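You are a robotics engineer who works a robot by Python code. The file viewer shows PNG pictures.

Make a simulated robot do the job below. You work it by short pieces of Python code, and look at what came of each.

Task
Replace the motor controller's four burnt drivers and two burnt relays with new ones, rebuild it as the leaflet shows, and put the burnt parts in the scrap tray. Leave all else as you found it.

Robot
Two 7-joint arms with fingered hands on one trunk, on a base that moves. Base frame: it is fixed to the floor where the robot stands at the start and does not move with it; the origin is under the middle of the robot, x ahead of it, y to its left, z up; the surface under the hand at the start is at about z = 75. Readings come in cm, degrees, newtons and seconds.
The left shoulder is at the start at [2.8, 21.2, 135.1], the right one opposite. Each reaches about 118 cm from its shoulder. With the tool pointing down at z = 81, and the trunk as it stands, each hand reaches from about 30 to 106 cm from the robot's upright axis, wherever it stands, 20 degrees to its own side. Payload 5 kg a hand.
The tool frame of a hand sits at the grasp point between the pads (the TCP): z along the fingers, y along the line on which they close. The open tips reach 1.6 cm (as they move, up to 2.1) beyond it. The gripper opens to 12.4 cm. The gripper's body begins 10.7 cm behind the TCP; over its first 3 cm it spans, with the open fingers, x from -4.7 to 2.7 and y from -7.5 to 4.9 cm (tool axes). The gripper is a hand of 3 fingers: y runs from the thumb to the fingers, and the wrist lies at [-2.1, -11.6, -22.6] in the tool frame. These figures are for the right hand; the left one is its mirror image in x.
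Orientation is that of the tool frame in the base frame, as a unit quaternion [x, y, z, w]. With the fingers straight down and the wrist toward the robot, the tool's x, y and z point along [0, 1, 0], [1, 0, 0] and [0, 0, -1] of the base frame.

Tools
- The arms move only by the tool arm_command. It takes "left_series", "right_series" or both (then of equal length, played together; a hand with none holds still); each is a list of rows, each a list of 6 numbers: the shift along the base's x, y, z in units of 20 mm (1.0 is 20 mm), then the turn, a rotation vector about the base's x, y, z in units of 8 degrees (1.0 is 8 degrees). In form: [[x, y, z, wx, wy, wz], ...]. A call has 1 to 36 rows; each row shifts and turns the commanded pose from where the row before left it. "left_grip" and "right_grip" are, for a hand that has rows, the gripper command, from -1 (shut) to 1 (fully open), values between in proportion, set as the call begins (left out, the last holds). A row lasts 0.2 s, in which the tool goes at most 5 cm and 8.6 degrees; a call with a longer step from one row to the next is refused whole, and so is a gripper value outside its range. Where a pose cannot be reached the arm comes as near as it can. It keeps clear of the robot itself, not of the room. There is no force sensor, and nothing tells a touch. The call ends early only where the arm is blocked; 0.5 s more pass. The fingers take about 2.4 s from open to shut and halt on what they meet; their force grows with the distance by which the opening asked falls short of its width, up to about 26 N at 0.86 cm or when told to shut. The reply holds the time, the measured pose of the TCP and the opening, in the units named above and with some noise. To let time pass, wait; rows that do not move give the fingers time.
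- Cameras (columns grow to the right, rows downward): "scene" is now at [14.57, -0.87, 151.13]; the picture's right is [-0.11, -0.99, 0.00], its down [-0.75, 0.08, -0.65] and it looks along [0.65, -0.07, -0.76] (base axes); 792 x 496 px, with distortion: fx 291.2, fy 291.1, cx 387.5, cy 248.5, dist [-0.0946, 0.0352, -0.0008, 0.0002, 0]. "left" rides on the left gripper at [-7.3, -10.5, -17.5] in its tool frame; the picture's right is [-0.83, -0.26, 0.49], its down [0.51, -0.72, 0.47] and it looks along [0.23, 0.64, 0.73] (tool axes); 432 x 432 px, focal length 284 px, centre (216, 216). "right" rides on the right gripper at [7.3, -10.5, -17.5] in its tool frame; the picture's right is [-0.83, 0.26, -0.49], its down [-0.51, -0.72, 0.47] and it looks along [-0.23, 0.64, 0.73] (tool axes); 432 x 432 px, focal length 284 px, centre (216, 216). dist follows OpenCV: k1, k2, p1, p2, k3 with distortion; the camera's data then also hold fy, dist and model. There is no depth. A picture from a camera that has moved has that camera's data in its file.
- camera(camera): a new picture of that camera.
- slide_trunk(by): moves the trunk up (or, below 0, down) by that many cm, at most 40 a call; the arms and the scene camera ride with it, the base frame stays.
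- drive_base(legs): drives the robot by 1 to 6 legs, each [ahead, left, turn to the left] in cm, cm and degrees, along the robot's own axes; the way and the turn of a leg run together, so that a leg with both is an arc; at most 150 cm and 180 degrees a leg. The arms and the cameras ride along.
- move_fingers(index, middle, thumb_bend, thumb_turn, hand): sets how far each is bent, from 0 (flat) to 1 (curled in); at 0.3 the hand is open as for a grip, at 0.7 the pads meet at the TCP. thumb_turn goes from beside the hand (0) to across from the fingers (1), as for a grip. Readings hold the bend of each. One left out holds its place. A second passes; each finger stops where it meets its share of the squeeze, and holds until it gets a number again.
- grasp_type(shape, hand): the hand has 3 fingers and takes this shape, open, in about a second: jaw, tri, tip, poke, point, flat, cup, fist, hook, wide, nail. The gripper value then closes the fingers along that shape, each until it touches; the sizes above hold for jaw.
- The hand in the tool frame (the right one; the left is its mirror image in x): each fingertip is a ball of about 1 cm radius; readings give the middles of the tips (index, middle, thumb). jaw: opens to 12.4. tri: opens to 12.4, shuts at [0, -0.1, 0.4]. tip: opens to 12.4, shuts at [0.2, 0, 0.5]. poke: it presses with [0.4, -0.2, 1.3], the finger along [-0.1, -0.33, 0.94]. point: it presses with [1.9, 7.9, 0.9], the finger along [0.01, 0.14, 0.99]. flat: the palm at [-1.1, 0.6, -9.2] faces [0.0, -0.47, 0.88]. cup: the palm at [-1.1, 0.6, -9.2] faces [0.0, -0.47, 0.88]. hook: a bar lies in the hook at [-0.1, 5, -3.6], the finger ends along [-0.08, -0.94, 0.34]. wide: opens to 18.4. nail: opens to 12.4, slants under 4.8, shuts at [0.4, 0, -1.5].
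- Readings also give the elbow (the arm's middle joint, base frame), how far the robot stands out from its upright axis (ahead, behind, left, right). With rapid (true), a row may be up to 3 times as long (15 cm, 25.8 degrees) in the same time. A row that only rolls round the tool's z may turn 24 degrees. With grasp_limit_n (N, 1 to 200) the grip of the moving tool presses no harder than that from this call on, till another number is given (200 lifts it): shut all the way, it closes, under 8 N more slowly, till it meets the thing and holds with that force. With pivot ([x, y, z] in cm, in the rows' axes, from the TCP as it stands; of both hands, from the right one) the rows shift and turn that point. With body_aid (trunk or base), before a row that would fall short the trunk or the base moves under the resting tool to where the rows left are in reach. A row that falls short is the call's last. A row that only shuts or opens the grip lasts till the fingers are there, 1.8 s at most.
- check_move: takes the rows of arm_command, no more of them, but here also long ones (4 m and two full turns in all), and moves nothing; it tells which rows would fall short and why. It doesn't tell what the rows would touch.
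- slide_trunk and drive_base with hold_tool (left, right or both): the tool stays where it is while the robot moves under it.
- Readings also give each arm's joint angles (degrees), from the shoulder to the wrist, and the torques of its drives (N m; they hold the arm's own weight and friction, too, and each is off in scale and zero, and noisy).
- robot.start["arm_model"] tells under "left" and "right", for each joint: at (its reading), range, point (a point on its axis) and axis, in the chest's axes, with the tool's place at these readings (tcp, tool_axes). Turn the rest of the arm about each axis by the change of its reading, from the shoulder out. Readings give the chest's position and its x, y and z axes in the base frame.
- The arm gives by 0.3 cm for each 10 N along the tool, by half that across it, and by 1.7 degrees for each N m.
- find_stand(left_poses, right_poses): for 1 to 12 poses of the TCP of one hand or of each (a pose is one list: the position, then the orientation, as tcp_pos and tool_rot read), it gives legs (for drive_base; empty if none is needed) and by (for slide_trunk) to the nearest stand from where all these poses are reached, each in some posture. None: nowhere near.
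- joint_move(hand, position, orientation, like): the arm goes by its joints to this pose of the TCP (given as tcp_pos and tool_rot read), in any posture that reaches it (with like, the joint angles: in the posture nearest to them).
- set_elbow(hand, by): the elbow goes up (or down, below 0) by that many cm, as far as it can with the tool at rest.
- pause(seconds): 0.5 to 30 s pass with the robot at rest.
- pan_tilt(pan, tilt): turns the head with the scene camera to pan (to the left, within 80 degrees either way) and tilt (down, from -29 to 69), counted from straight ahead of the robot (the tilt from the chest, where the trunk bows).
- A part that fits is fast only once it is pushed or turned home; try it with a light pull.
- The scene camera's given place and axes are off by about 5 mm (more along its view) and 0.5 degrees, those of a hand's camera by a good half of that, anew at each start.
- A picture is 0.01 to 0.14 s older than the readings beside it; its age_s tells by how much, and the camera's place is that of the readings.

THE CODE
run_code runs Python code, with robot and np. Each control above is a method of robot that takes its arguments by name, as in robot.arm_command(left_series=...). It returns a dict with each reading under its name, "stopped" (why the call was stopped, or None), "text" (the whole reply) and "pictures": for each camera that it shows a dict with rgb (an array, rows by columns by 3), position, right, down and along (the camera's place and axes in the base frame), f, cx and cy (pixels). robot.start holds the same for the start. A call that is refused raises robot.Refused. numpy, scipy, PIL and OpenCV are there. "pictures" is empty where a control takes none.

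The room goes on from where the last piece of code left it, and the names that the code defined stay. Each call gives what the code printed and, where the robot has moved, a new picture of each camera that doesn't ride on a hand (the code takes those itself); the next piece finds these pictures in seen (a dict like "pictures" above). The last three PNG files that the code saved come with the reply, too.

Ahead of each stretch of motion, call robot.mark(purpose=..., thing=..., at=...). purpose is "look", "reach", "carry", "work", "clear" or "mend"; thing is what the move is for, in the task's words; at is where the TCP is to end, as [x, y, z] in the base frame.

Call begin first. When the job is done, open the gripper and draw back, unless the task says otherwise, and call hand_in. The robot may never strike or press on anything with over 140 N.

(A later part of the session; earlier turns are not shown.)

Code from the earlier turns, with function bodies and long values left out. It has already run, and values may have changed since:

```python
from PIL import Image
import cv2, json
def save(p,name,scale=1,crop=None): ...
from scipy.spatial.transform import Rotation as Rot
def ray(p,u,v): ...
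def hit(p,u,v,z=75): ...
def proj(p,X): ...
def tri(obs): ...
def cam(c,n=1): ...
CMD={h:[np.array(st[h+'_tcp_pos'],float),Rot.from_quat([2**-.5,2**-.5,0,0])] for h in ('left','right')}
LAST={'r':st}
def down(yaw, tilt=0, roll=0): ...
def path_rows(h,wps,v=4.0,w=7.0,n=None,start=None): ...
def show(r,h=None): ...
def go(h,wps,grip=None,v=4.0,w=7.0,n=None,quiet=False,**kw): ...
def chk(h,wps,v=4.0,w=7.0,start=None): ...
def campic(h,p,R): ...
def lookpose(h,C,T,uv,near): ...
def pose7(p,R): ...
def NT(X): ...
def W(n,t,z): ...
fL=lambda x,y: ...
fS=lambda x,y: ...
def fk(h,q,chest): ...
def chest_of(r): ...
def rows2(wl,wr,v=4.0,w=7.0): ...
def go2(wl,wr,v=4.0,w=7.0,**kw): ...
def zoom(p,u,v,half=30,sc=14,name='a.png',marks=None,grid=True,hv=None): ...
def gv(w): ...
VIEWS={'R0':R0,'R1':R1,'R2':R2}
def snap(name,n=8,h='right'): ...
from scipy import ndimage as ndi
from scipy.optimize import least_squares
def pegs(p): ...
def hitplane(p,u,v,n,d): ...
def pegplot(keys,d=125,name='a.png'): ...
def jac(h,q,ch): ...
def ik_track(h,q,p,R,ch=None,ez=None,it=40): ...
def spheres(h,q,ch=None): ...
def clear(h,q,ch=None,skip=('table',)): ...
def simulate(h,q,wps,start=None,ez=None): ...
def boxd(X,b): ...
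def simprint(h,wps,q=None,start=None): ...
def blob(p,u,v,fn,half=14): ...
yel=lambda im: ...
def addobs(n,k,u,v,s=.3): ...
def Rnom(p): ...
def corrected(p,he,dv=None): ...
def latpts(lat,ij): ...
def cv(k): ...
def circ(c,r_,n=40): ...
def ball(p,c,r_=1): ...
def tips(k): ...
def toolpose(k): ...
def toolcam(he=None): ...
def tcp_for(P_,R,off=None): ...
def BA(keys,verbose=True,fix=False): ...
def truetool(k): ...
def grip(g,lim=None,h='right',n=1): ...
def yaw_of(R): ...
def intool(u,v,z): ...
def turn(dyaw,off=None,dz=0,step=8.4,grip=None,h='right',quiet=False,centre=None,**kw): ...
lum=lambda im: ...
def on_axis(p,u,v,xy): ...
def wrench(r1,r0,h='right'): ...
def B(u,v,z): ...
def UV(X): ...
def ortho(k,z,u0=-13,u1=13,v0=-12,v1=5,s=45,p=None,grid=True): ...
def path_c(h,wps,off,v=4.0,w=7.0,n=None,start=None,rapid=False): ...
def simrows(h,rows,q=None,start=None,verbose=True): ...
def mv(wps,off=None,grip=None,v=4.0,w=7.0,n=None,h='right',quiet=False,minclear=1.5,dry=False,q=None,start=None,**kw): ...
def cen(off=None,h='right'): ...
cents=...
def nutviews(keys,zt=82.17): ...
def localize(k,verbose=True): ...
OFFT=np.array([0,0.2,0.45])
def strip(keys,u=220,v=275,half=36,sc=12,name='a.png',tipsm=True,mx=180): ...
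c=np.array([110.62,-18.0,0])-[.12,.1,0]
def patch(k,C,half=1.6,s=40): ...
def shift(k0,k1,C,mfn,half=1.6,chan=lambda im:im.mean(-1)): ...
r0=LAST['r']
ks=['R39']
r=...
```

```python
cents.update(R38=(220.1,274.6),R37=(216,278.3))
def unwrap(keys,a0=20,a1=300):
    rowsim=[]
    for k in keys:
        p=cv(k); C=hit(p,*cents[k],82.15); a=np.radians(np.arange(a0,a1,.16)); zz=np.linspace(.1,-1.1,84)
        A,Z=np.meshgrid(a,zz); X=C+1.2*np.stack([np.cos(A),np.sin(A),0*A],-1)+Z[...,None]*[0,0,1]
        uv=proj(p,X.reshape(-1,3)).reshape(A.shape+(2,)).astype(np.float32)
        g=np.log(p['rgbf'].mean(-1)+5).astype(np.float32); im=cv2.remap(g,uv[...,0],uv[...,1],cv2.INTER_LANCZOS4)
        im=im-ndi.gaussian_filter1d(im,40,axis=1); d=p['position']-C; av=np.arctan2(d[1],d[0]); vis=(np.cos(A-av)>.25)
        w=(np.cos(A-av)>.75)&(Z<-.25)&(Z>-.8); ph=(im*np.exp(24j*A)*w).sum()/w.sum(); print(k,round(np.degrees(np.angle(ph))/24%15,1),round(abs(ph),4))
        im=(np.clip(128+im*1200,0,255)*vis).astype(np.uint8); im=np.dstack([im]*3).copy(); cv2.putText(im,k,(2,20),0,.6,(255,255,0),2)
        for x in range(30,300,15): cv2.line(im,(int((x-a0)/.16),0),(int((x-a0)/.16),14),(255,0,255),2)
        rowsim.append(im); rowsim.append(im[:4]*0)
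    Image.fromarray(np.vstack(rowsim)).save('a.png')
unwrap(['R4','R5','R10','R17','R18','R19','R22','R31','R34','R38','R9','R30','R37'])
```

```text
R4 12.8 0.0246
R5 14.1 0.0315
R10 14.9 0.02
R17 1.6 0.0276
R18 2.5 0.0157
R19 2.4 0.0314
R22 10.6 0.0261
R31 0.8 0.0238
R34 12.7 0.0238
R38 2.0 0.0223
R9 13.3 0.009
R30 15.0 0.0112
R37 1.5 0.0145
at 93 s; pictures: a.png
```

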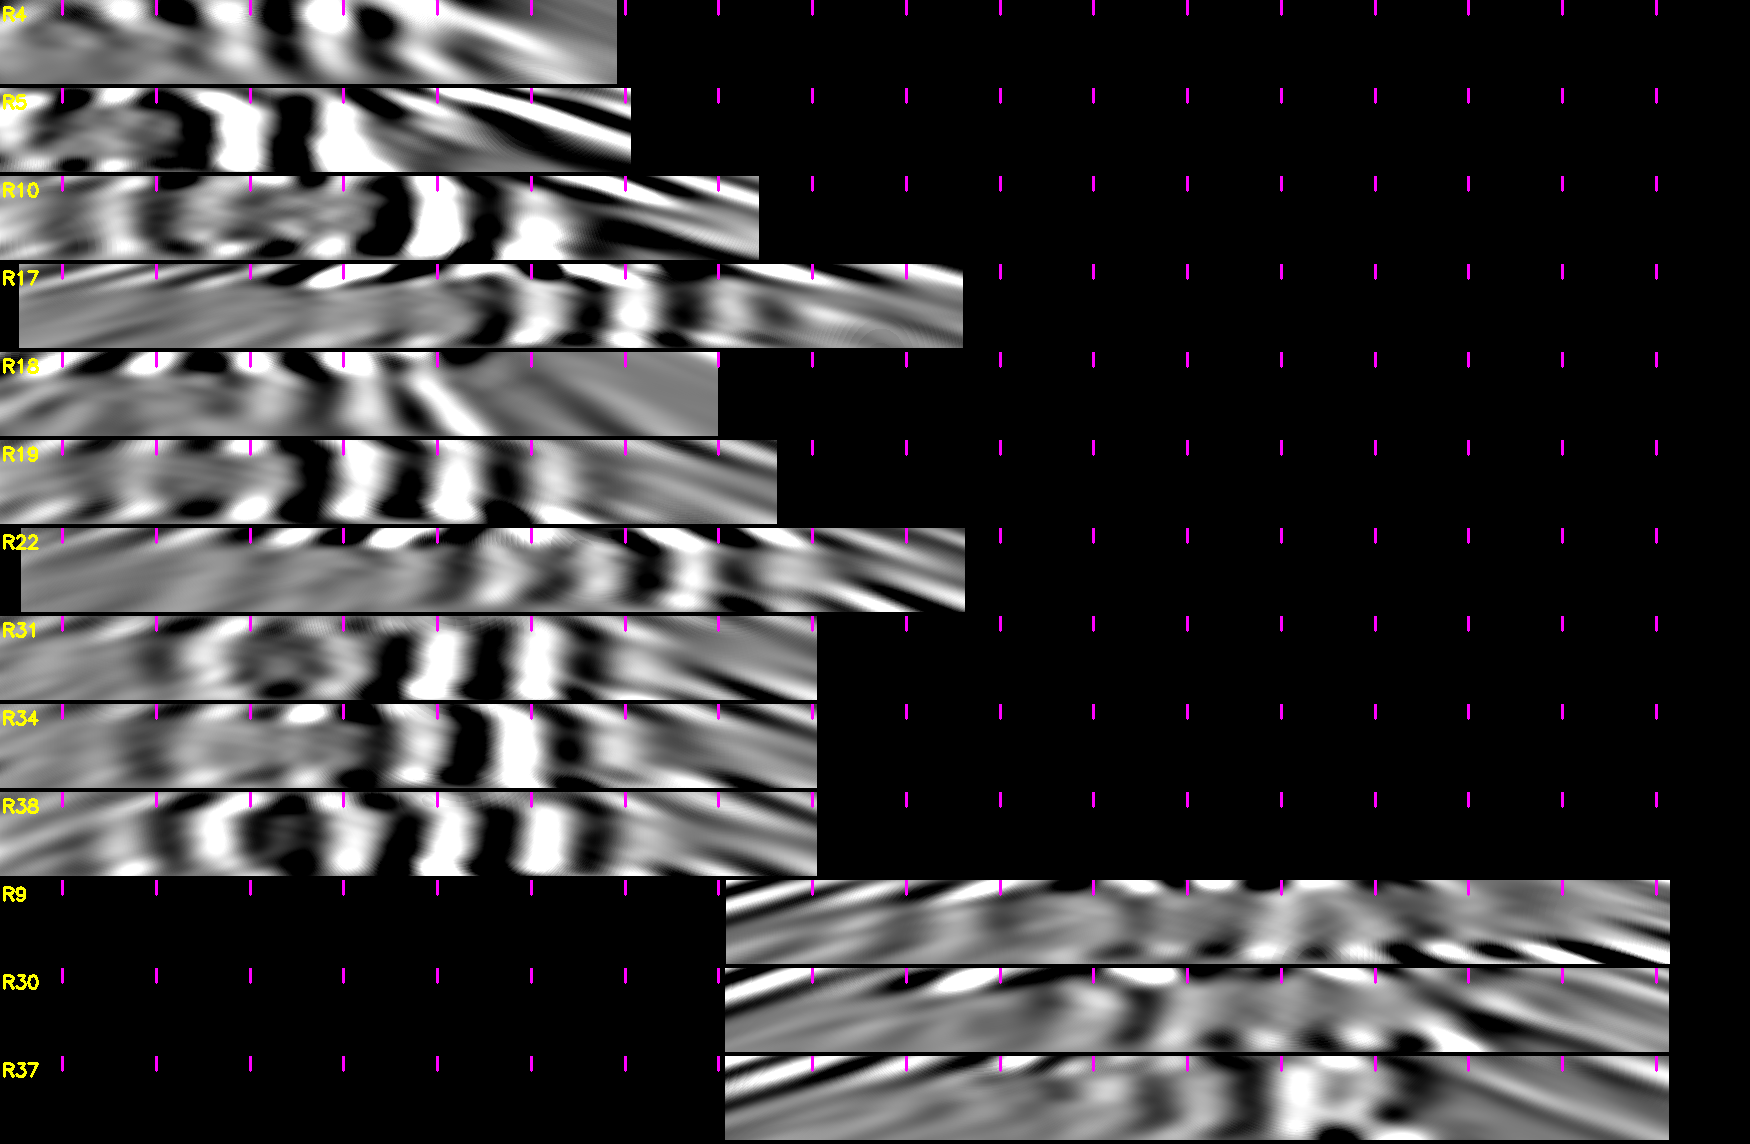

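```python
robot.mark(purpose='mend',thing='right nut of the fan bridge',at=tcp_for(c+[0,0,81.8],down(-70),OFFT).tolist())
r=grip(gv(3.1))
r=mv([(c+[0,-.03,81.8],down(-70))],off=OFFT,v=.6); r0=r
r=grip(gv(1.3),26)
robot.mark(purpose='work',thing='right nut of the fan bridge',at=(CMD['right'][0]+[0,0,1.5]).tolist())
r=turn(100,OFFT); print(r['right_fingertips'])
snap('R42'); localize('R42')
r=grip(-1,26); r1=r; print(r['right_joint torques'])
snap('R43')
strip(['R42','R43'],212,273,36,10,tipsm=True)
```

```text
grip 94.7 3.03 [[1.22, 2.47, 0.5], [-1.21, 2.49, 0.35], [-0.07, -2.58, 0.45]] [110.57, -17.9, 83.21] None
sim rows 2 min clear (3.4, 'book', 0) at 1 ikerr 0.0 limit margin [112.  64.  95.  67. 143.  25.  76.] end q [ 58.  41. -52.  77.  21. -90.  96.] elbow [ 67.6   2.2 109.6]
right t 95.7 tcp [110.46, -17.96, 82.4] err [ 0.03 -0.02  0.15] [0.3 0.1 0.4] w 3.07 elbow [63.43, -23.84, 109.43] q [57.7, 41.3, -51.5, 76.7, 20.8, -89.8, 95.8]
   tips [1.22, 2.47, 0.5] [-0.07, -2.58, 0.45] tq [30.32, 16.37, 14.13, 6.81, -0.89, -0.57, 0.22]
grip 96.4 2.24 [[1.18, 2.31, 0.47], [-1.21, 1.96, 0.44], [0.07, -2.05, 0.35]] [110.43, -17.93, 82.41] None
right t 99.6 tcp [110.47, -18.12, 82.32] err [0.14 0.11 0.07] [-0.1 -0.1 -0. ] w 1.23 elbow [58.88, -31.15, 115.7] q [60.9, 54.6, -59.4, 70.8, 85.8, -42.5, -26.5]
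   tips [1.26, 1.89, 0.53] [0.04, -1.83, 0.39] tq [26.34, 17.89, 14.48, 5.7, 0.83, -0.1, 0.51]
[[1.26, 1.89, 0.53], [-1.29, 1.52, 0.47], [0.04, -1.83, 0.39]]
R42 pegs 23 rms 0.74 dv [-0.02 -0.04 -0.04  0.    0.01  0.1 ] true [110.45 -18.28  82.46] true-cmd [ 0.12 -0.05  0.21] [ 0.04 -0.1   0.06]
grip 100.4 1.0 [[1.21, 1.56, 0.38], [-1.2, 1.18, 0.4], [-0.11, -1.55, 0.26]] [110.43, -18.25, 82.39] None
[26.94, 18.24, 16.21, 4.85, 1.04, 0.15, 0.4]
zoom origin 176 237 scale 10
zoom origin 176 237 scale 10
at 100 s; pictures: scene, a.png
```

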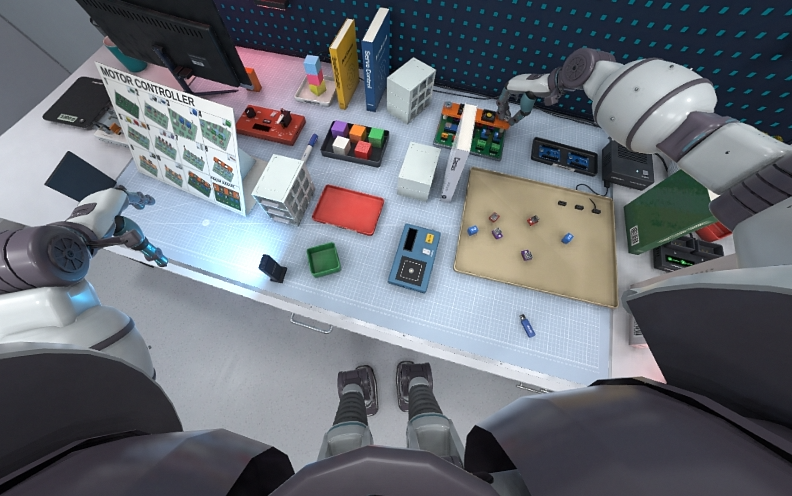

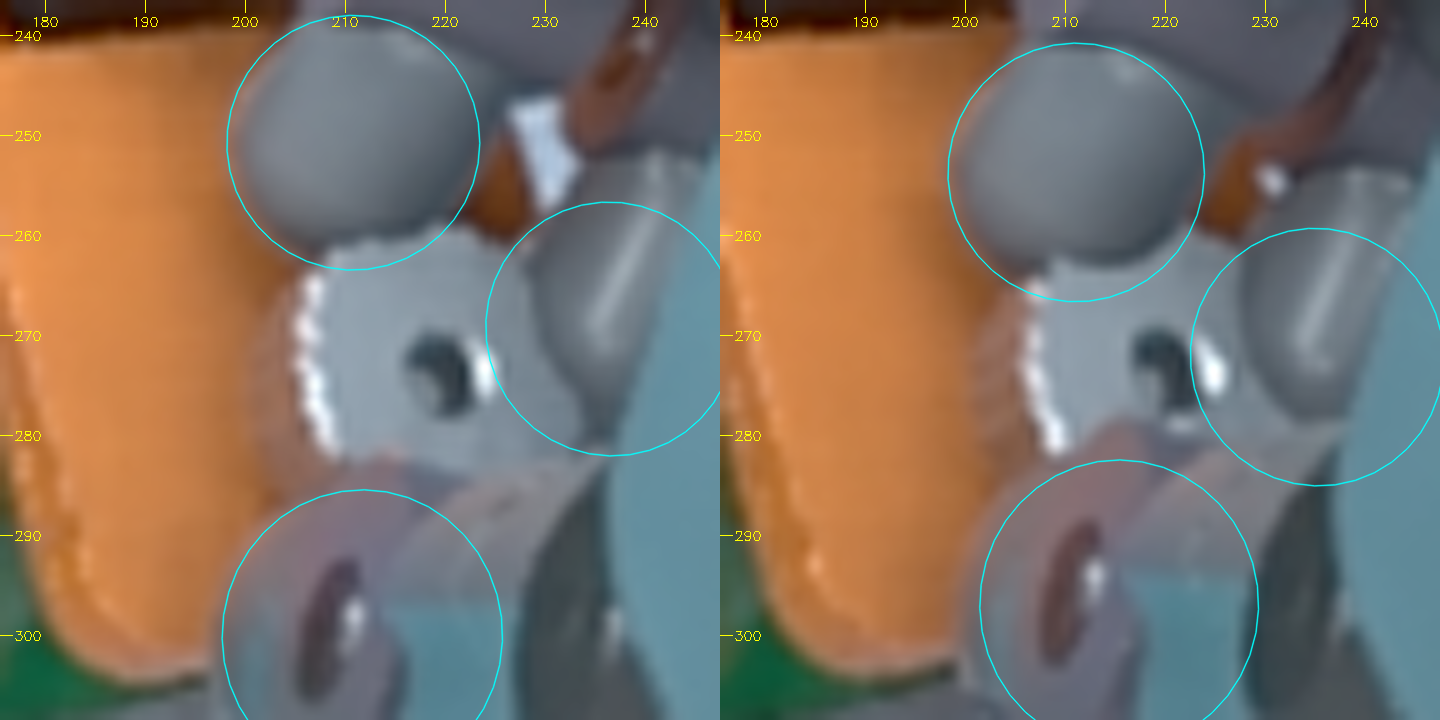

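```python
r=mv([(cen(OFFT)+[0,0,1.05],None)],off=OFFT,n=1); print(r['right_fingertips'],wrench(r,r1)[0])
snap('R44'); localize('R44')
strip(['R43','R44'],212,273,36,10,tipsm=False)
```

```text
sim rows 1 min clear (10.7, 'wall', 18) at 0 ikerr 0.01 limit margin [109.  78.  88.  70.  78.  72. 146.] end q [ 61.  55. -59.  72.  86. -43. -26.] elbow [ 66.4  -7.  116.5]
right t 101.0 tcp [110.31, -18.21, 82.3] err [-0.02  0.02 -1.  ] [0.  0.3 0.1] w 0.8 elbow [58.95, -31.55, 116.09] q [61.1, 55.0, -59.3, 71.5, 85.5, -43.1, -26.0]
   tips [1.25, 1.51, 0.49] [-0.09, -1.28, 0.32] tq [38.25, 20.66, 24.05, 9.87, 2.29, 1.41, 0.72]
[[1.25, 1.51, 0.49], [-1.14, 1.3, 0.53], [-0.09, -1.28, 0.32]] [-7.34  2.99 18.76 -0.51 -1.14 -0.62]
R44 pegs 23 rms 0.77 dv [-0.03 -0.12  0.    0.12  0.05  0.21] true [110.39 -18.39  82.5 ] true-cmd [ 0.06 -0.16 -0.8 ] [0.06 0.47 0.26]
zoom origin 176 237 scale 10
zoom origin 176 237 scale 10
at 101 s; pictures: scene, a.png
```

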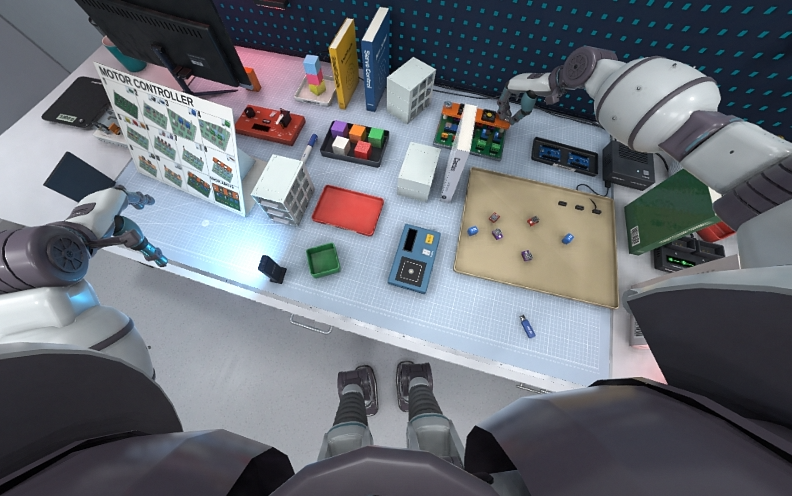

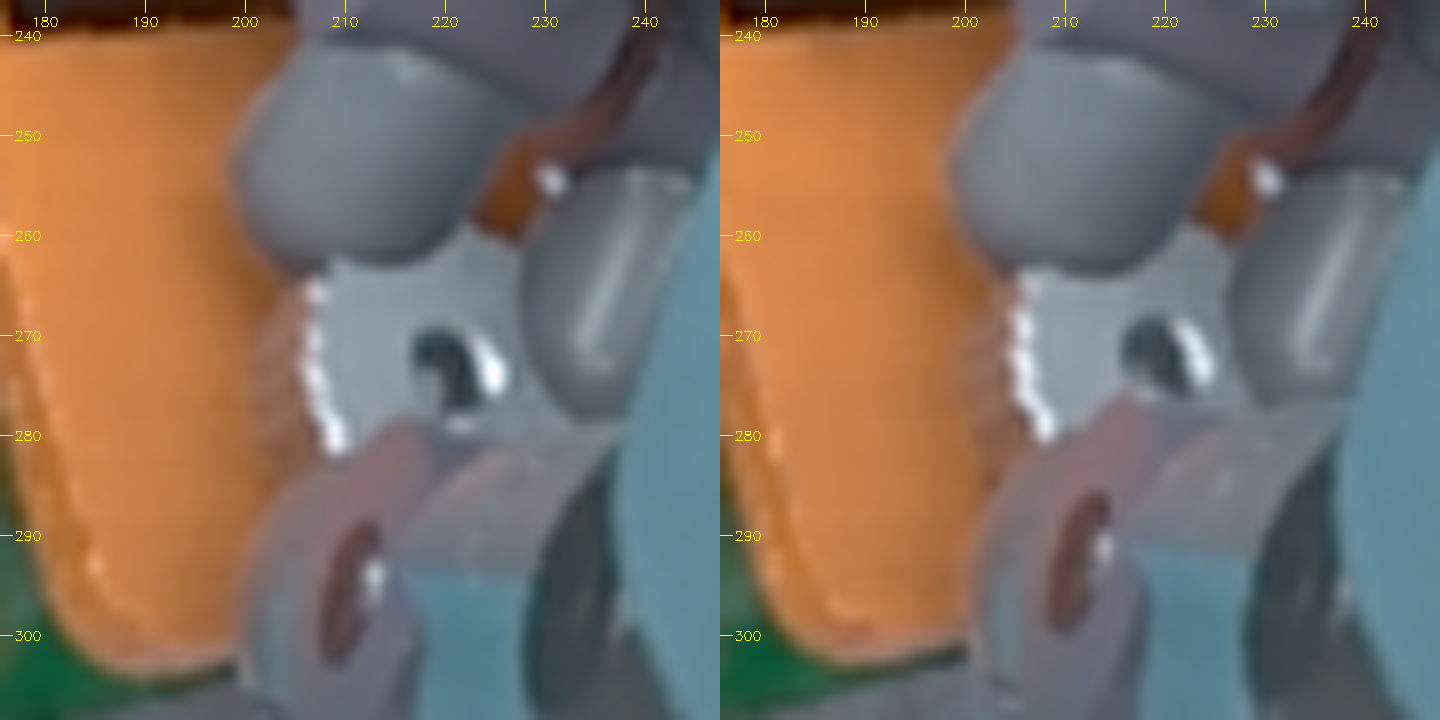

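```python
r=mv([(cen(OFFT)+[0,0,-.95],None)],off=OFFT,n=1); print(r['right_fingertips'])
ks=[]
for i in range(7):
    if i: r=turn(4,OFFT,quiet=True)
    k='T%d'%i; snap(k,16); ks.append(k); print(k,r['right_tcp_pos'],r['right_joint torques'],r['right_fingertips'],round(yaw_of(Rot.from_quat(r['right_tool_rot'])),1))
ims=[]
for k in ks:
    p=dict(VIEWS[k]); p['rgb']=(255*np.clip(p['rgbf']/230,0,1)**.8).astype(np.uint8); ims.append(zoom(p,212,273,15,16,None,hv=16))
ims.append(ims[0]*0)
Image.fromarray(np.vstack([np.hstack(ims[:4]),np.hstack(ims[4:])])).save('a.png')
```

```text
sim rows 1 min clear (10.7, 'wall', 18) at 0 ikerr 0.01 limit margin [109.  78.  88.  69.  78.  72. 145.] end q [ 61.  55. -59.  71.  86. -43. -27.] elbow [ 66.3  -6.7 116. ]
right t 101.7 tcp [110.35, -18.39, 82.33] err [ 0.02 -0.16 -0.02] [ 0.1  0.1 -0.1] w 0.77 elbow [58.8, -31.38, 116.03] q [60.7, 54.6, -59.1, 70.7, 85.8, -42.8, -26.6]
   tips [1.32, 1.42, 0.53] [-0.22, -1.24, 0.27] tq [28.93, 15.89, 17.06, 6.98, 1.42, 0.99, 0.47]
[[1.32, 1.42, 0.53], [-1.39, 0.78, 0.35], [-0.22, -1.24, 0.27]]
T0 [110.35, -18.39, 82.33] [28.93, 15.89, 17.06, 6.98, 1.42, 0.99, 0.47] [[1.32, 1.42, 0.53], [-1.39, 0.78, 0.35], [-0.22, -1.24, 0.27]] 29.9
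T1 [110.37, -18.38, 82.32] [30.11, 15.54, 16.09, 7.36, 1.53, 0.51, 0.47] [[1.22, 1.5, 0.4], [-1.39, 0.78, 0.35], [-0.22, -1.24, 0.27]] 33.8
T2 [110.39, -18.39, 82.32] [29.01, 15.57, 15.23, 7.58, 1.86, 0.25, 0.44] [[1.22, 1.5, 0.4], [-1.39, 0.78, 0.35], [-0.22, -1.24, 0.27]] 37.8
T3 [110.31, -18.46, 82.39] [30.53, 15.17, 15.82, 7.3, 1.98, 0.0, 0.38] [[1.22, 1.5, 0.4], [-1.39, 0.78, 0.35], [-0.22, -1.24, 0.27]] 41.9
T4 [110.5, -18.49, 82.33] [29.44, 13.76, 14.9, 8.54, 2.39, -0.65, 0.65] [[1.3, 1.4, 0.34], [-1.29, 0.83, 0.39], [-0.2, -1.19, 0.34]] 46.0
T5 [110.53, -18.5, 82.33] [28.67, 14.76, 14.76, 8.96, 2.12, -0.6, 0.72] [[1.3, 1.47, 0.48], [-1.29, 0.83, 0.39], [-0.2, -1.19, 0.34]] 49.9
T6 [110.65, -18.47, 82.3] [30.18, 13.87, 13.39, 8.3, 2.34, -1.26, 0.51] [[1.29, 1.56, 0.54], [-1.3, 0.74, 0.29], [-0.2, -1.19, 0.34]] 54.1
zoom origin 197 257 scale 16
zoom origin 197 257 scale 16
zoom origin 197 257 scale 16
zoom origin 197 257 scale 16
zoom origin 197 257 scale 16
zoom origin 197 257 scale 16
zoom origin 197 257 scale 16
at 105 s; pictures: scene, a.png
```

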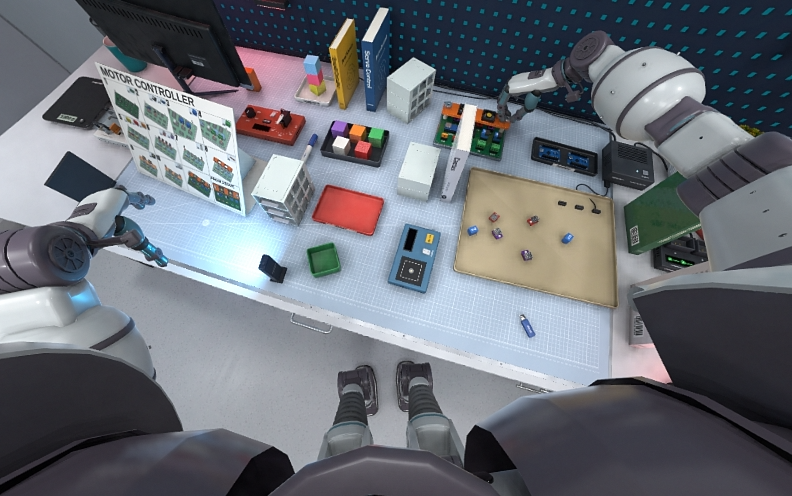

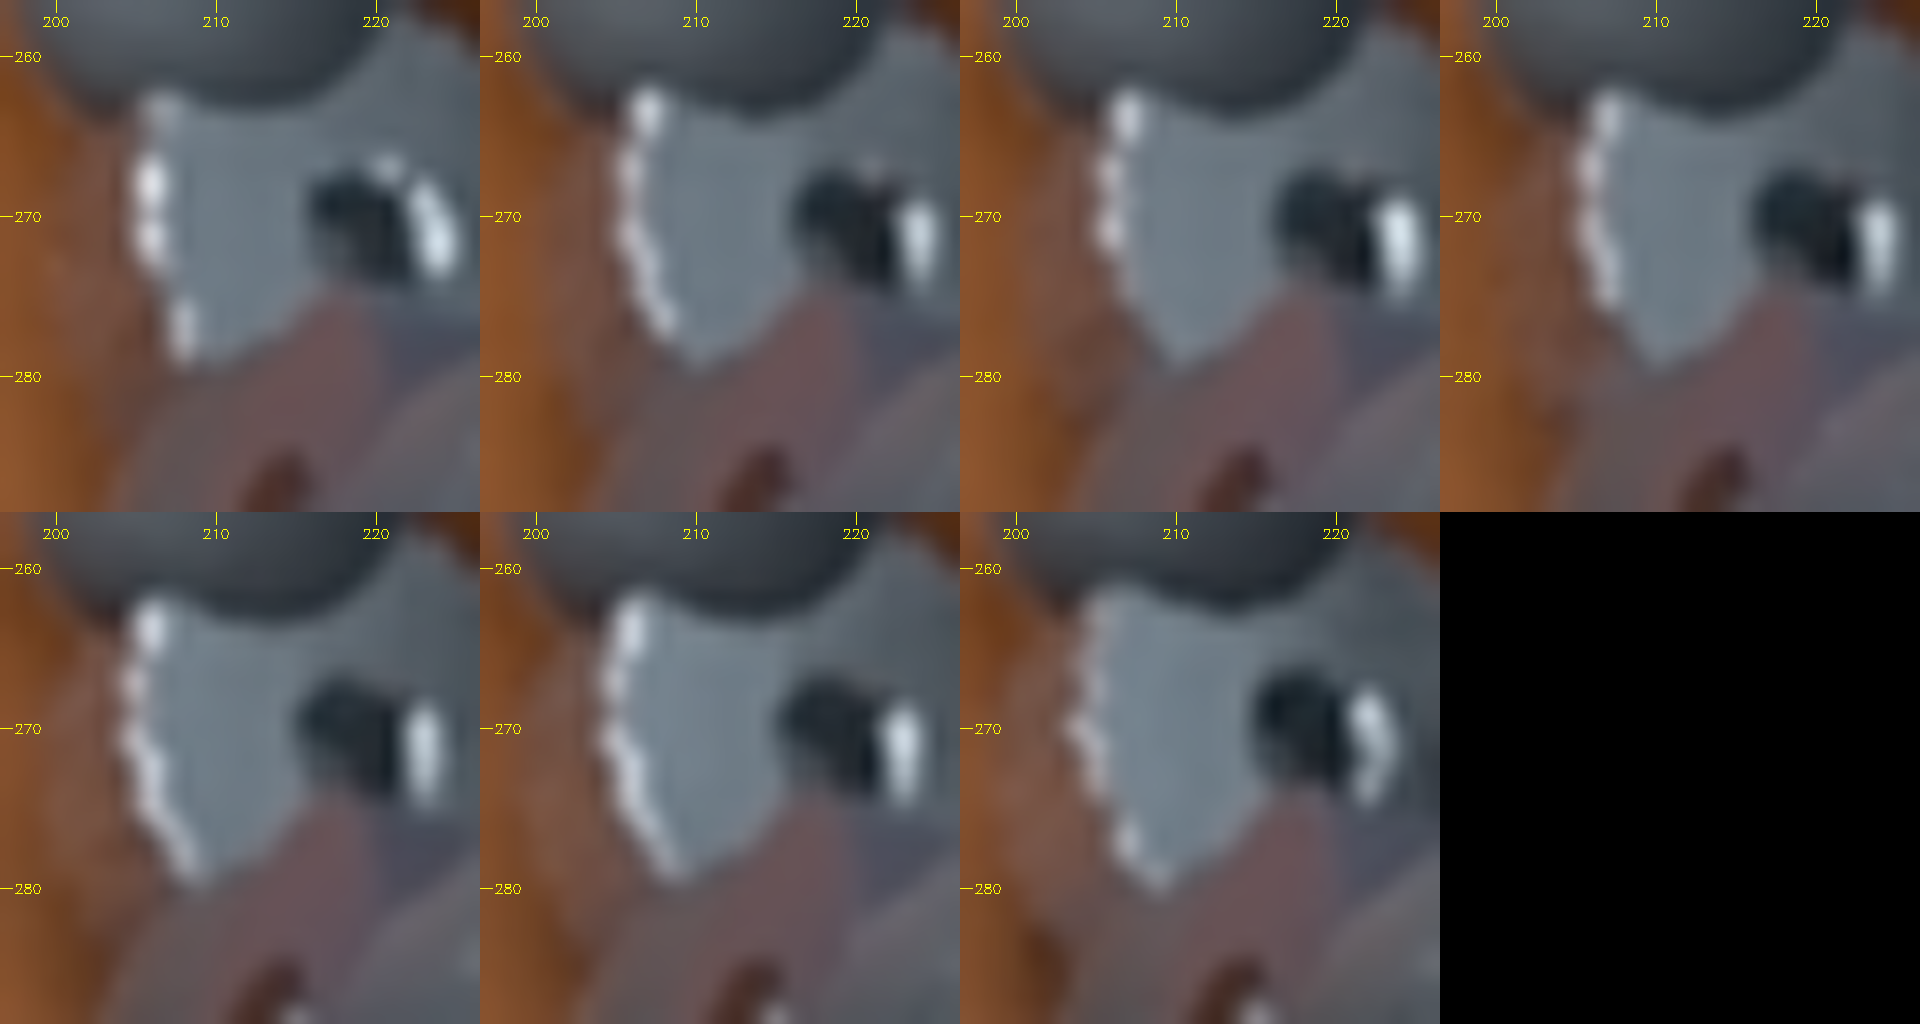

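```python
r1=LAST['r']; print(CMD['right'][0])
r=turn(8,OFFT,dz=.9,step=4,quiet=True); print(r['right_tcp_pos'],CMD['right'][0].round(2),wrench(r,r1)[0],r['right_joint torques'])
r=turn(12,OFFT,dz=.1,step=4); print(r['right_fingertips'],wrench(r,r1)[0])
snap('R45'); localize('R45')
strip(['T6','R45'],212,273,40,10,tipsm=False)
```

```text
[110.38244295 -18.2918034   82.35      ]
[110.43, -18.5, 82.38] [110.41 -18.31  83.25] [ 2.25 -0.35 14.07  0.56  0.26  0.15] [41.62, 15.42, 20.05, 11.17, 4.37, -0.78, 0.79]
right t 106.9 tcp [110.39, -18.5, 82.4] err [-0.05 -0.18 -0.95] [-0.3  0.3 -0.1] w 0.34 elbow [66.1, -25.45, 115.52] q [67.6, 43.7, -55.0, 46.9, 103.2, -72.8, -85.5]
   tips [1.37, 1.61, 0.55] [-0.21, -1.09, 0.3] tq [43.29, 13.96, 17.74, 10.4, 4.24, -1.19, 0.62]
[[1.37, 1.61, 0.55], [-1.31, 0.68, 0.45], [-0.21, -1.09, 0.3]] [13.86 -3.33 10.57  1.4   2.85  1.6 ]
R45 pegs 13 rms 0.41 dv [-0.05  0.15 -0.02  0.16 -0.04 -0.07] true [110.48 -18.59  82.49] true-cmd [ 0.04 -0.27 -0.86] [-0.31  0.2  -0.26]
zoom origin 172 233 scale 10
zoom origin 172 233 scale 10
at 107 s; pictures: scene, a.png
```

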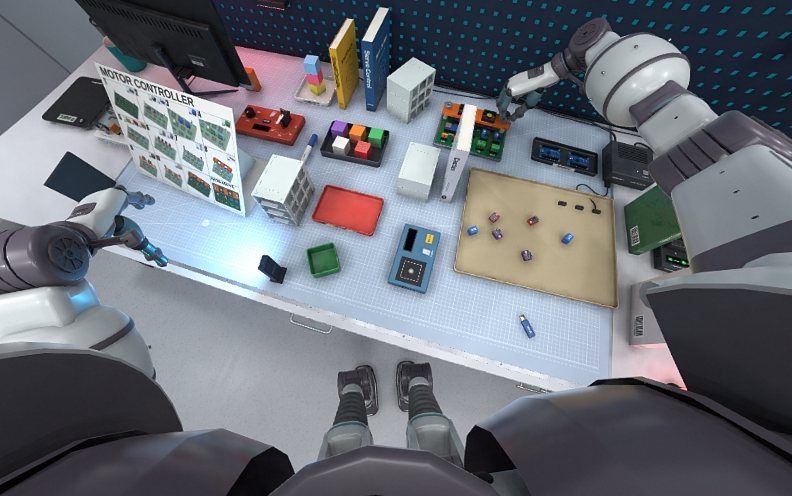

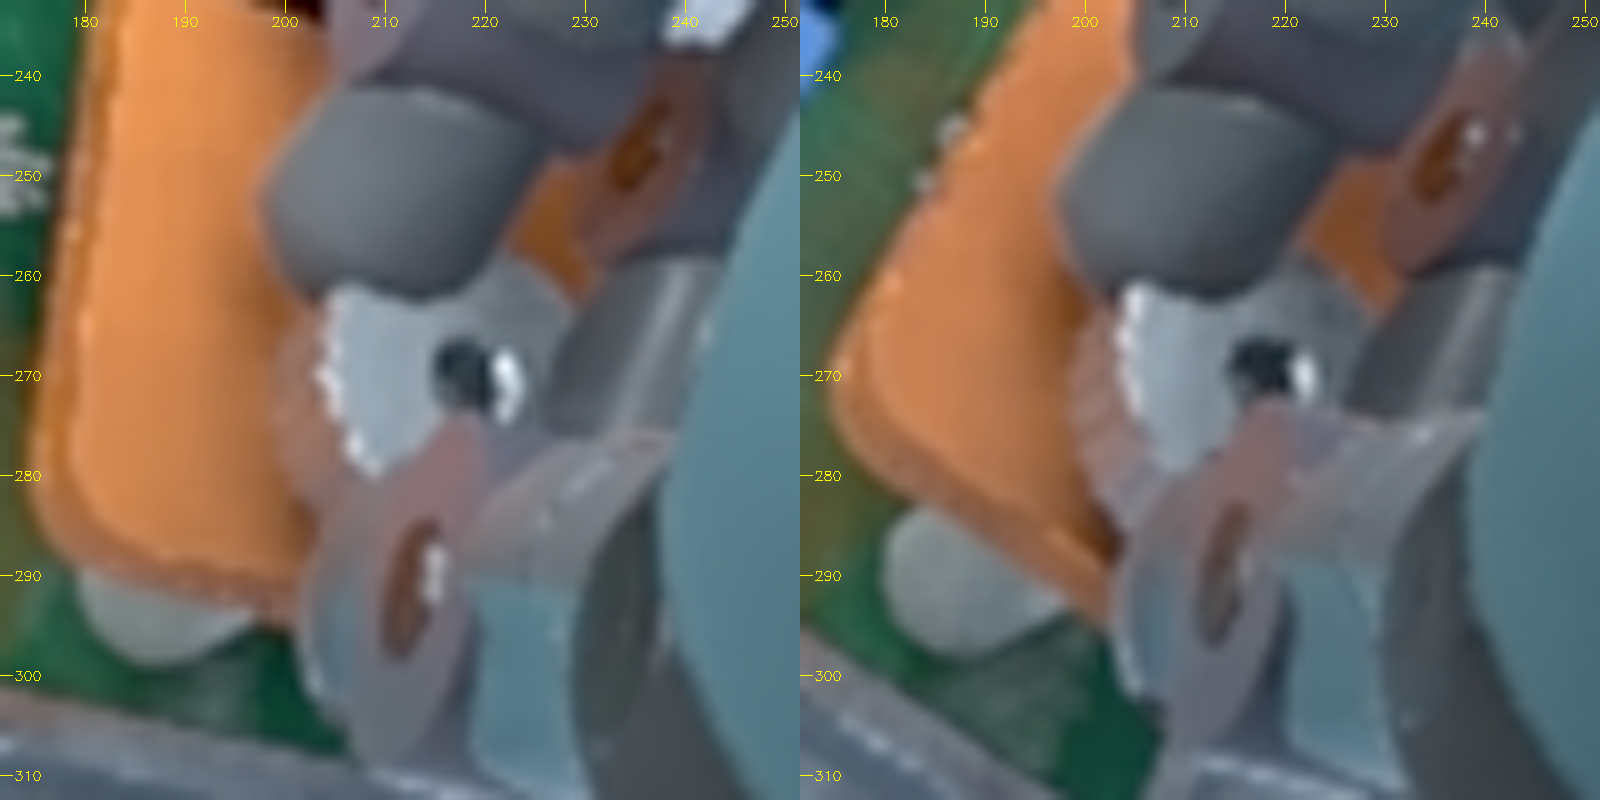

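```python
r=mv([(cen(OFFT)+[0,0,.4],None)],off=OFFT,n=1); print(r['right_fingertips'],wrench(r,r1)[0])
snap('R46'); localize('R46')
strip(['R45','R46'],200,265,70,6,tipsm=False)
for k in ('R45','R46'):
    p=cv(k); print(k,hit(p,*blob(p,*proj(p,(100.45,-14.4,76.38)),lum,8),76.38).round(2))
```

```text
sim rows 1 min clear (7.3, 'wall', 2) at 0 ikerr 0.01 limit margin [102.  67.  92.  46.  61.  42.  87.] end q [ 68.  44. -55.  48. 103. -73. -85.] elbow [ 70.9   1.7 115.7]
right t 107.5 tcp [110.41, -18.53, 82.9] err [-0.03 -0.21 -0.85] [-0.4  0.3 -0.1] w 0.35 elbow [66.42, -25.25, 115.2] q [67.6, 43.9, -55.0, 47.6, 103.0, -72.9, -84.9]
   tips [1.37, 1.61, 0.55] [-0.3, -1.04, 0.26] tq [45.14, 13.97, 19.36, 10.51, 4.4, -0.81, 0.54]
[[1.37, 1.61, 0.55], [-1.37, 0.69, 0.43], [-0.3, -1.04, 0.26]] [16.63 -4.16 11.88  1.58  3.11  1.78]
R46 pegs 12 rms 0.46 dv [-0.07  0.08 -0.05  0.04  0.02 -0.06] true [110.34 -18.51  82.88] true-cmd [-0.11 -0.19 -0.87] [-0.55  0.44 -0.2 ]
zoom origin 130 195 scale 6
zoom origin 130 195 scale 6
R45 [ 99.86 -14.04  76.38]
R46 [100.18 -14.96  76.38]
at 107 s; pictures: scene, a.png
```

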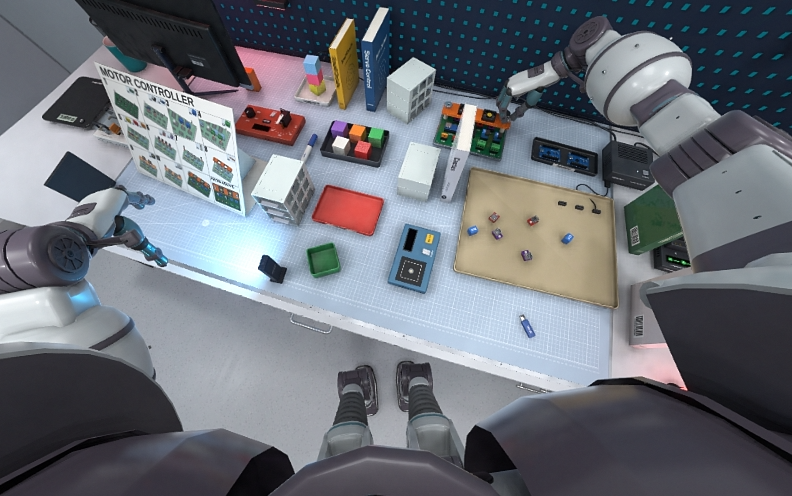

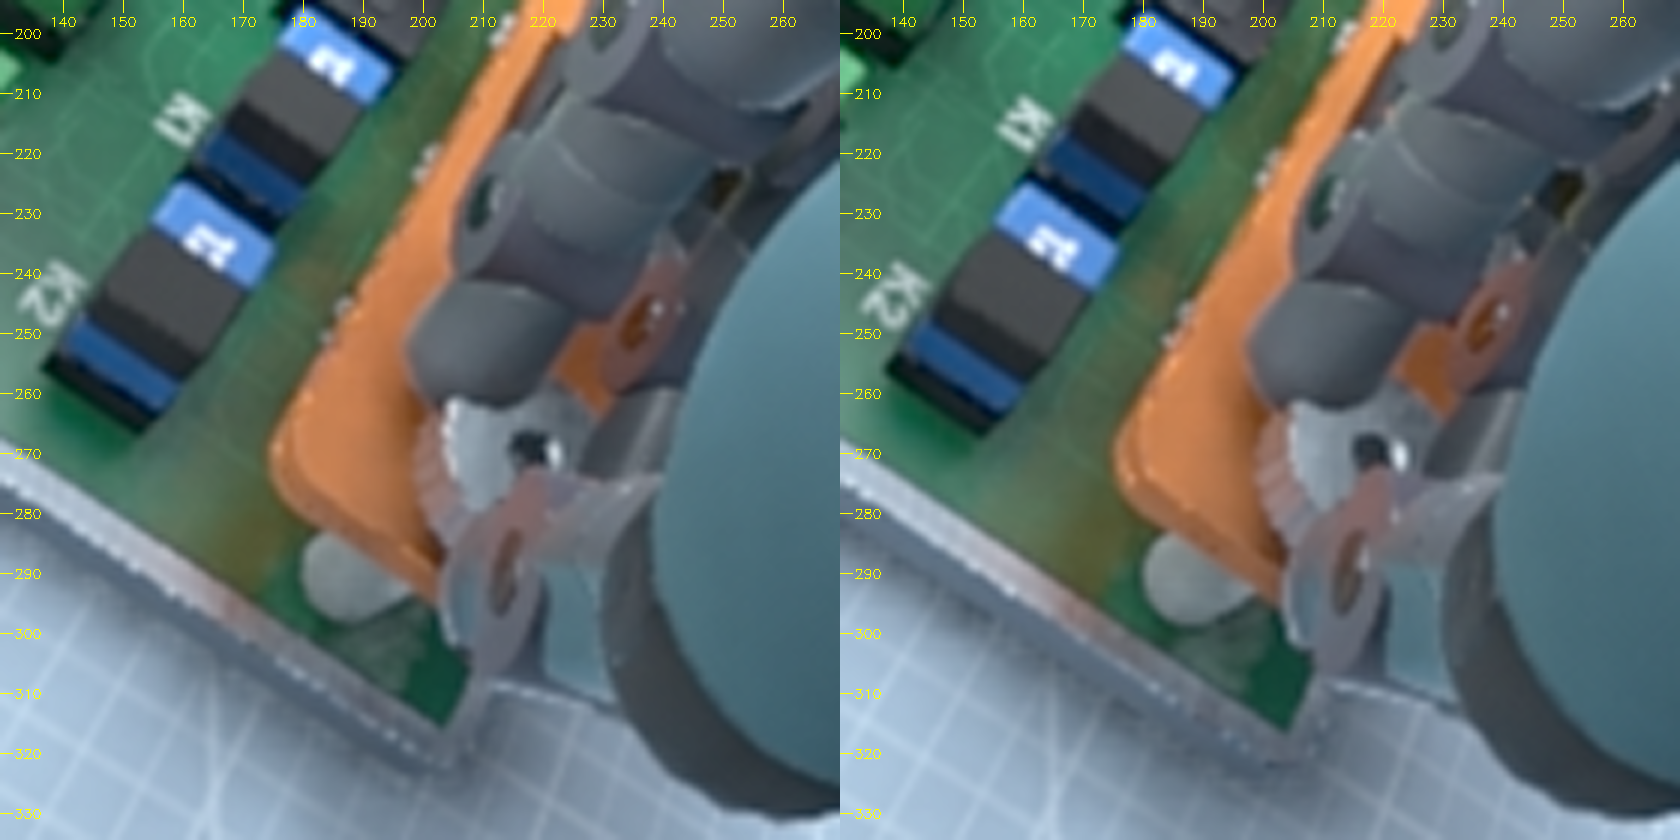

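```python
robot.mark(purpose='mend',thing='motor controller',at=(CMD['right'][0]+[0,0,-1.4]).tolist())
r=mv([(cen(OFFT)+[0,0,-1.4],None)],off=OFFT,v=.4)
r=grip(gv(3.2))
r=mv([(cen(OFFT)*[1,1,0]+[0,0,82.85],down(67))],off=OFFT,v=.5)
snap('R47',24); p=localize('R47')
strip(['R30','R37','R47'],212,276,36,9,tipsm=False,mx=220)
```

```text
sim rows 5 min clear (7.3, 'wall', 2) at 0 ikerr 0.0 limit margin [102.  66.  92.  44.  61.  42.  86.] end q [ 67.  43. -55.  46. 103. -73. -86.] elbow [ 70.9   2.4 115.1]
right t 108.8 tcp [110.5, -18.52, 82.44] err [ 0.06 -0.2   0.09] [-0.1  0.  -0.2] w 0.41 elbow [66.57, -25.07, 115.44] q [67.9, 43.4, -56.2, 45.9, 104.5, -72.4, -86.4]
   tips [1.25, 1.52, 0.46] [-0.29, -1.11, 0.29] tq [31.51, 10.07, 11.28, 7.45, 2.36, -0.75, 0.34]
grip 110.5 3.36 [[1.19, 2.99, 0.5], [-1.18, 2.61, 0.5], [0.04, -2.73, 0.4]] [110.56, -18.26, 82.43] None
sim rows 2 min clear (8.0, 'wall', 2) at 0 ikerr 0.0 limit margin [103.  68.  91.  47.  60.  45.  90.] end q [ 66.  46. -56.  52. 104. -67. -78.] elbow [ 70.   -0.1 115.5]
right t 111.4 tcp [110.42, -18.3, 83.29] err [-0.    0.01 -0.01] [-0.2  0.   0.2] w 3.19 elbow [64.94, -26.65, 115.37] q [66.4, 46.0, -55.5, 51.7, 103.4, -67.7, -77.7]
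   tips [1.19, 2.55, 0.48] [0.04, -2.73, 0.4] tq [34.57, 17.35, 14.85, 5.84, 1.62, -0.49, 0.35]
R47 pegs 20 rms 0.48 dv [-0.23  0.06 -0.02  0.03 -0.01 -0.09] true [110.43 -18.3   83.3 ] true-cmd [0.01 0.01 0.  ] [-0.28  0.09  0.03]
zoom origin 176 240 scale 9
zoom origin 176 240 scale 9
zoom origin 176 240 scale 9
at 111 s; pictures: scene, a.png
```

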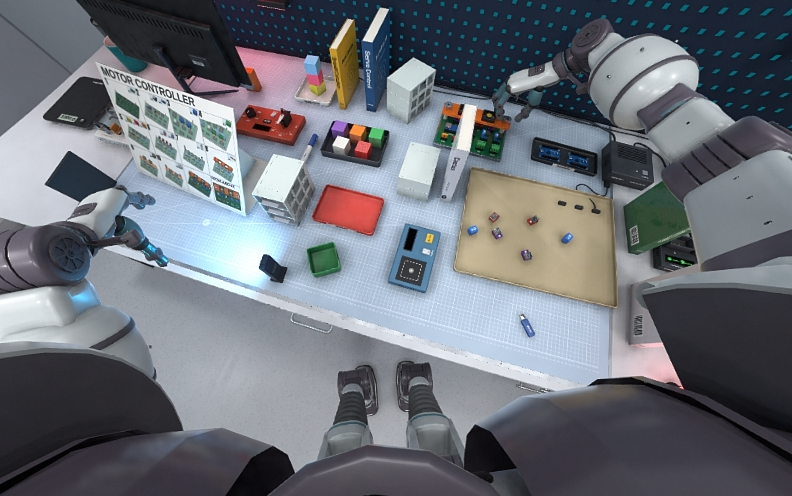

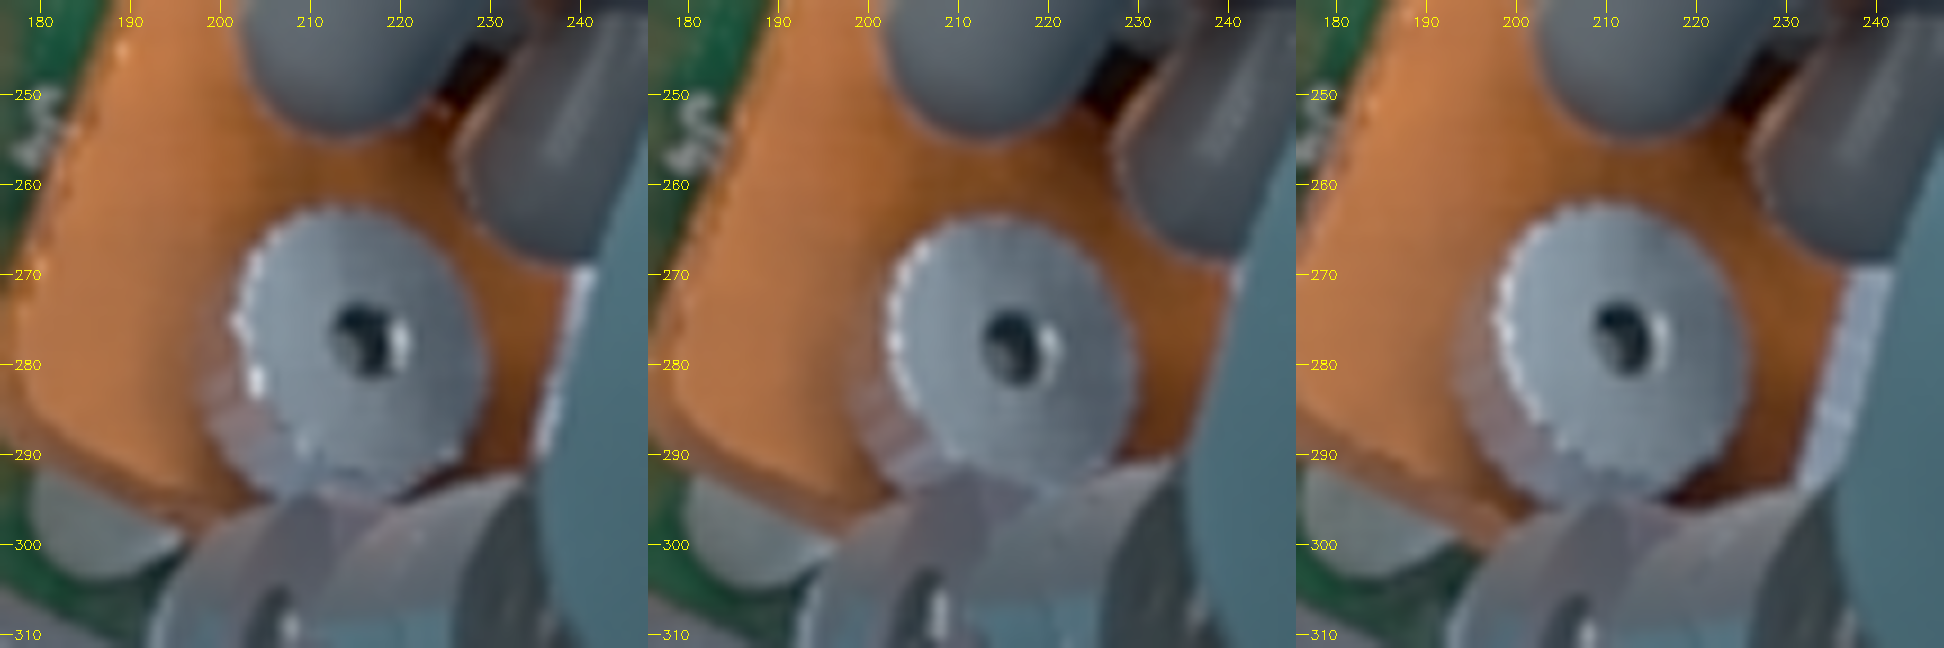

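```python
cents['R47']=(211.7,277.2)
def shift2(k0,C0,k1,C1,mfn,half=1.6,chan=lambda im:im.mean(-1)):
    a,U,V=patch(k0,C0,half); m=mfn(U,V); A=chan(a)[m]; A=(A-A.mean())/A.std()
    def f(d):
        b=chan(patch(k1,np.array(C1)+[d[0],d[1],0],half)[0])[m]; return (b-b.mean())/b.std()-A
    s=least_squares(f,[0.,0.],x_scale=.05,jac=lambda d:np.stack([(f(d+e)-f(d-e))/.04 for e in (np.array([.02,0]),np.array([0,.02]))],1)); return np.array(C1)[:2]+s.x,round(float(np.sqrt((s.fun**2).mean())),2)
k0='R30';Cn0=hit(cv(k0),*cents[k0],82.15); Cb0=hit(cv(k0),177,286,80.4); d=Cn0-cv(k0)['position']; e=d[:2]/-d[2]; rb=lambda im:im[...,0]-im[...,2]
for k in ('R9','R30','R37','R47'):
    Cn=hit(cv(k),*cents[k],82.15); n1,e1_=shift2(k0,Cn0,k,Cn,lambda U,V:(np.hypot(U,V)<1.4)&(np.hypot(U,V)>1.0)&(V>-.5),chan=rb)
    b1,e2_=shift2(k0,Cb0,k,Cb0+Cn-Cn0,lambda U,V:np.hypot(U,V)<1.0,chan=lambda im:im[...,0]-im[...,1])
    dd=(n1-b1)-(Cn0-Cb0)[:2]; print(k,n1.round(2),dd.round(3),e1_,e2_,'rise',(dd@e/(e@e)).round(3))
p=cv('R47'); Image.fromarray(np.vstack([ortho(k,80.8,-12,13,-5,4,60) for k in ('R9','R47')])).save('a.png')
zoom(VIEWS['R36'],45,103,26,18,'b.png'); zoom(VIEWS['R47'],252,143,20,22,'c.png');
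```

```text
R9 [111.17 -17.63] [0.093 0.05 ] 0.31 0.09 rise 0.151
R30 [110.57 -18.  ] [ 0. -0.] 0.0 0.0 rise 0.0
R37 [110.57 -18.02] [-0.063  0.005] 0.12 0.07 rise -0.073
R47 [110.27 -18.01] [-0.075 -0.007] 0.15 0.07 rise -0.097
zoom origin 19 77 scale 18
zoom origin 232 123 scale 22
at 111 s; pictures: a.png, b.png, c.png
```

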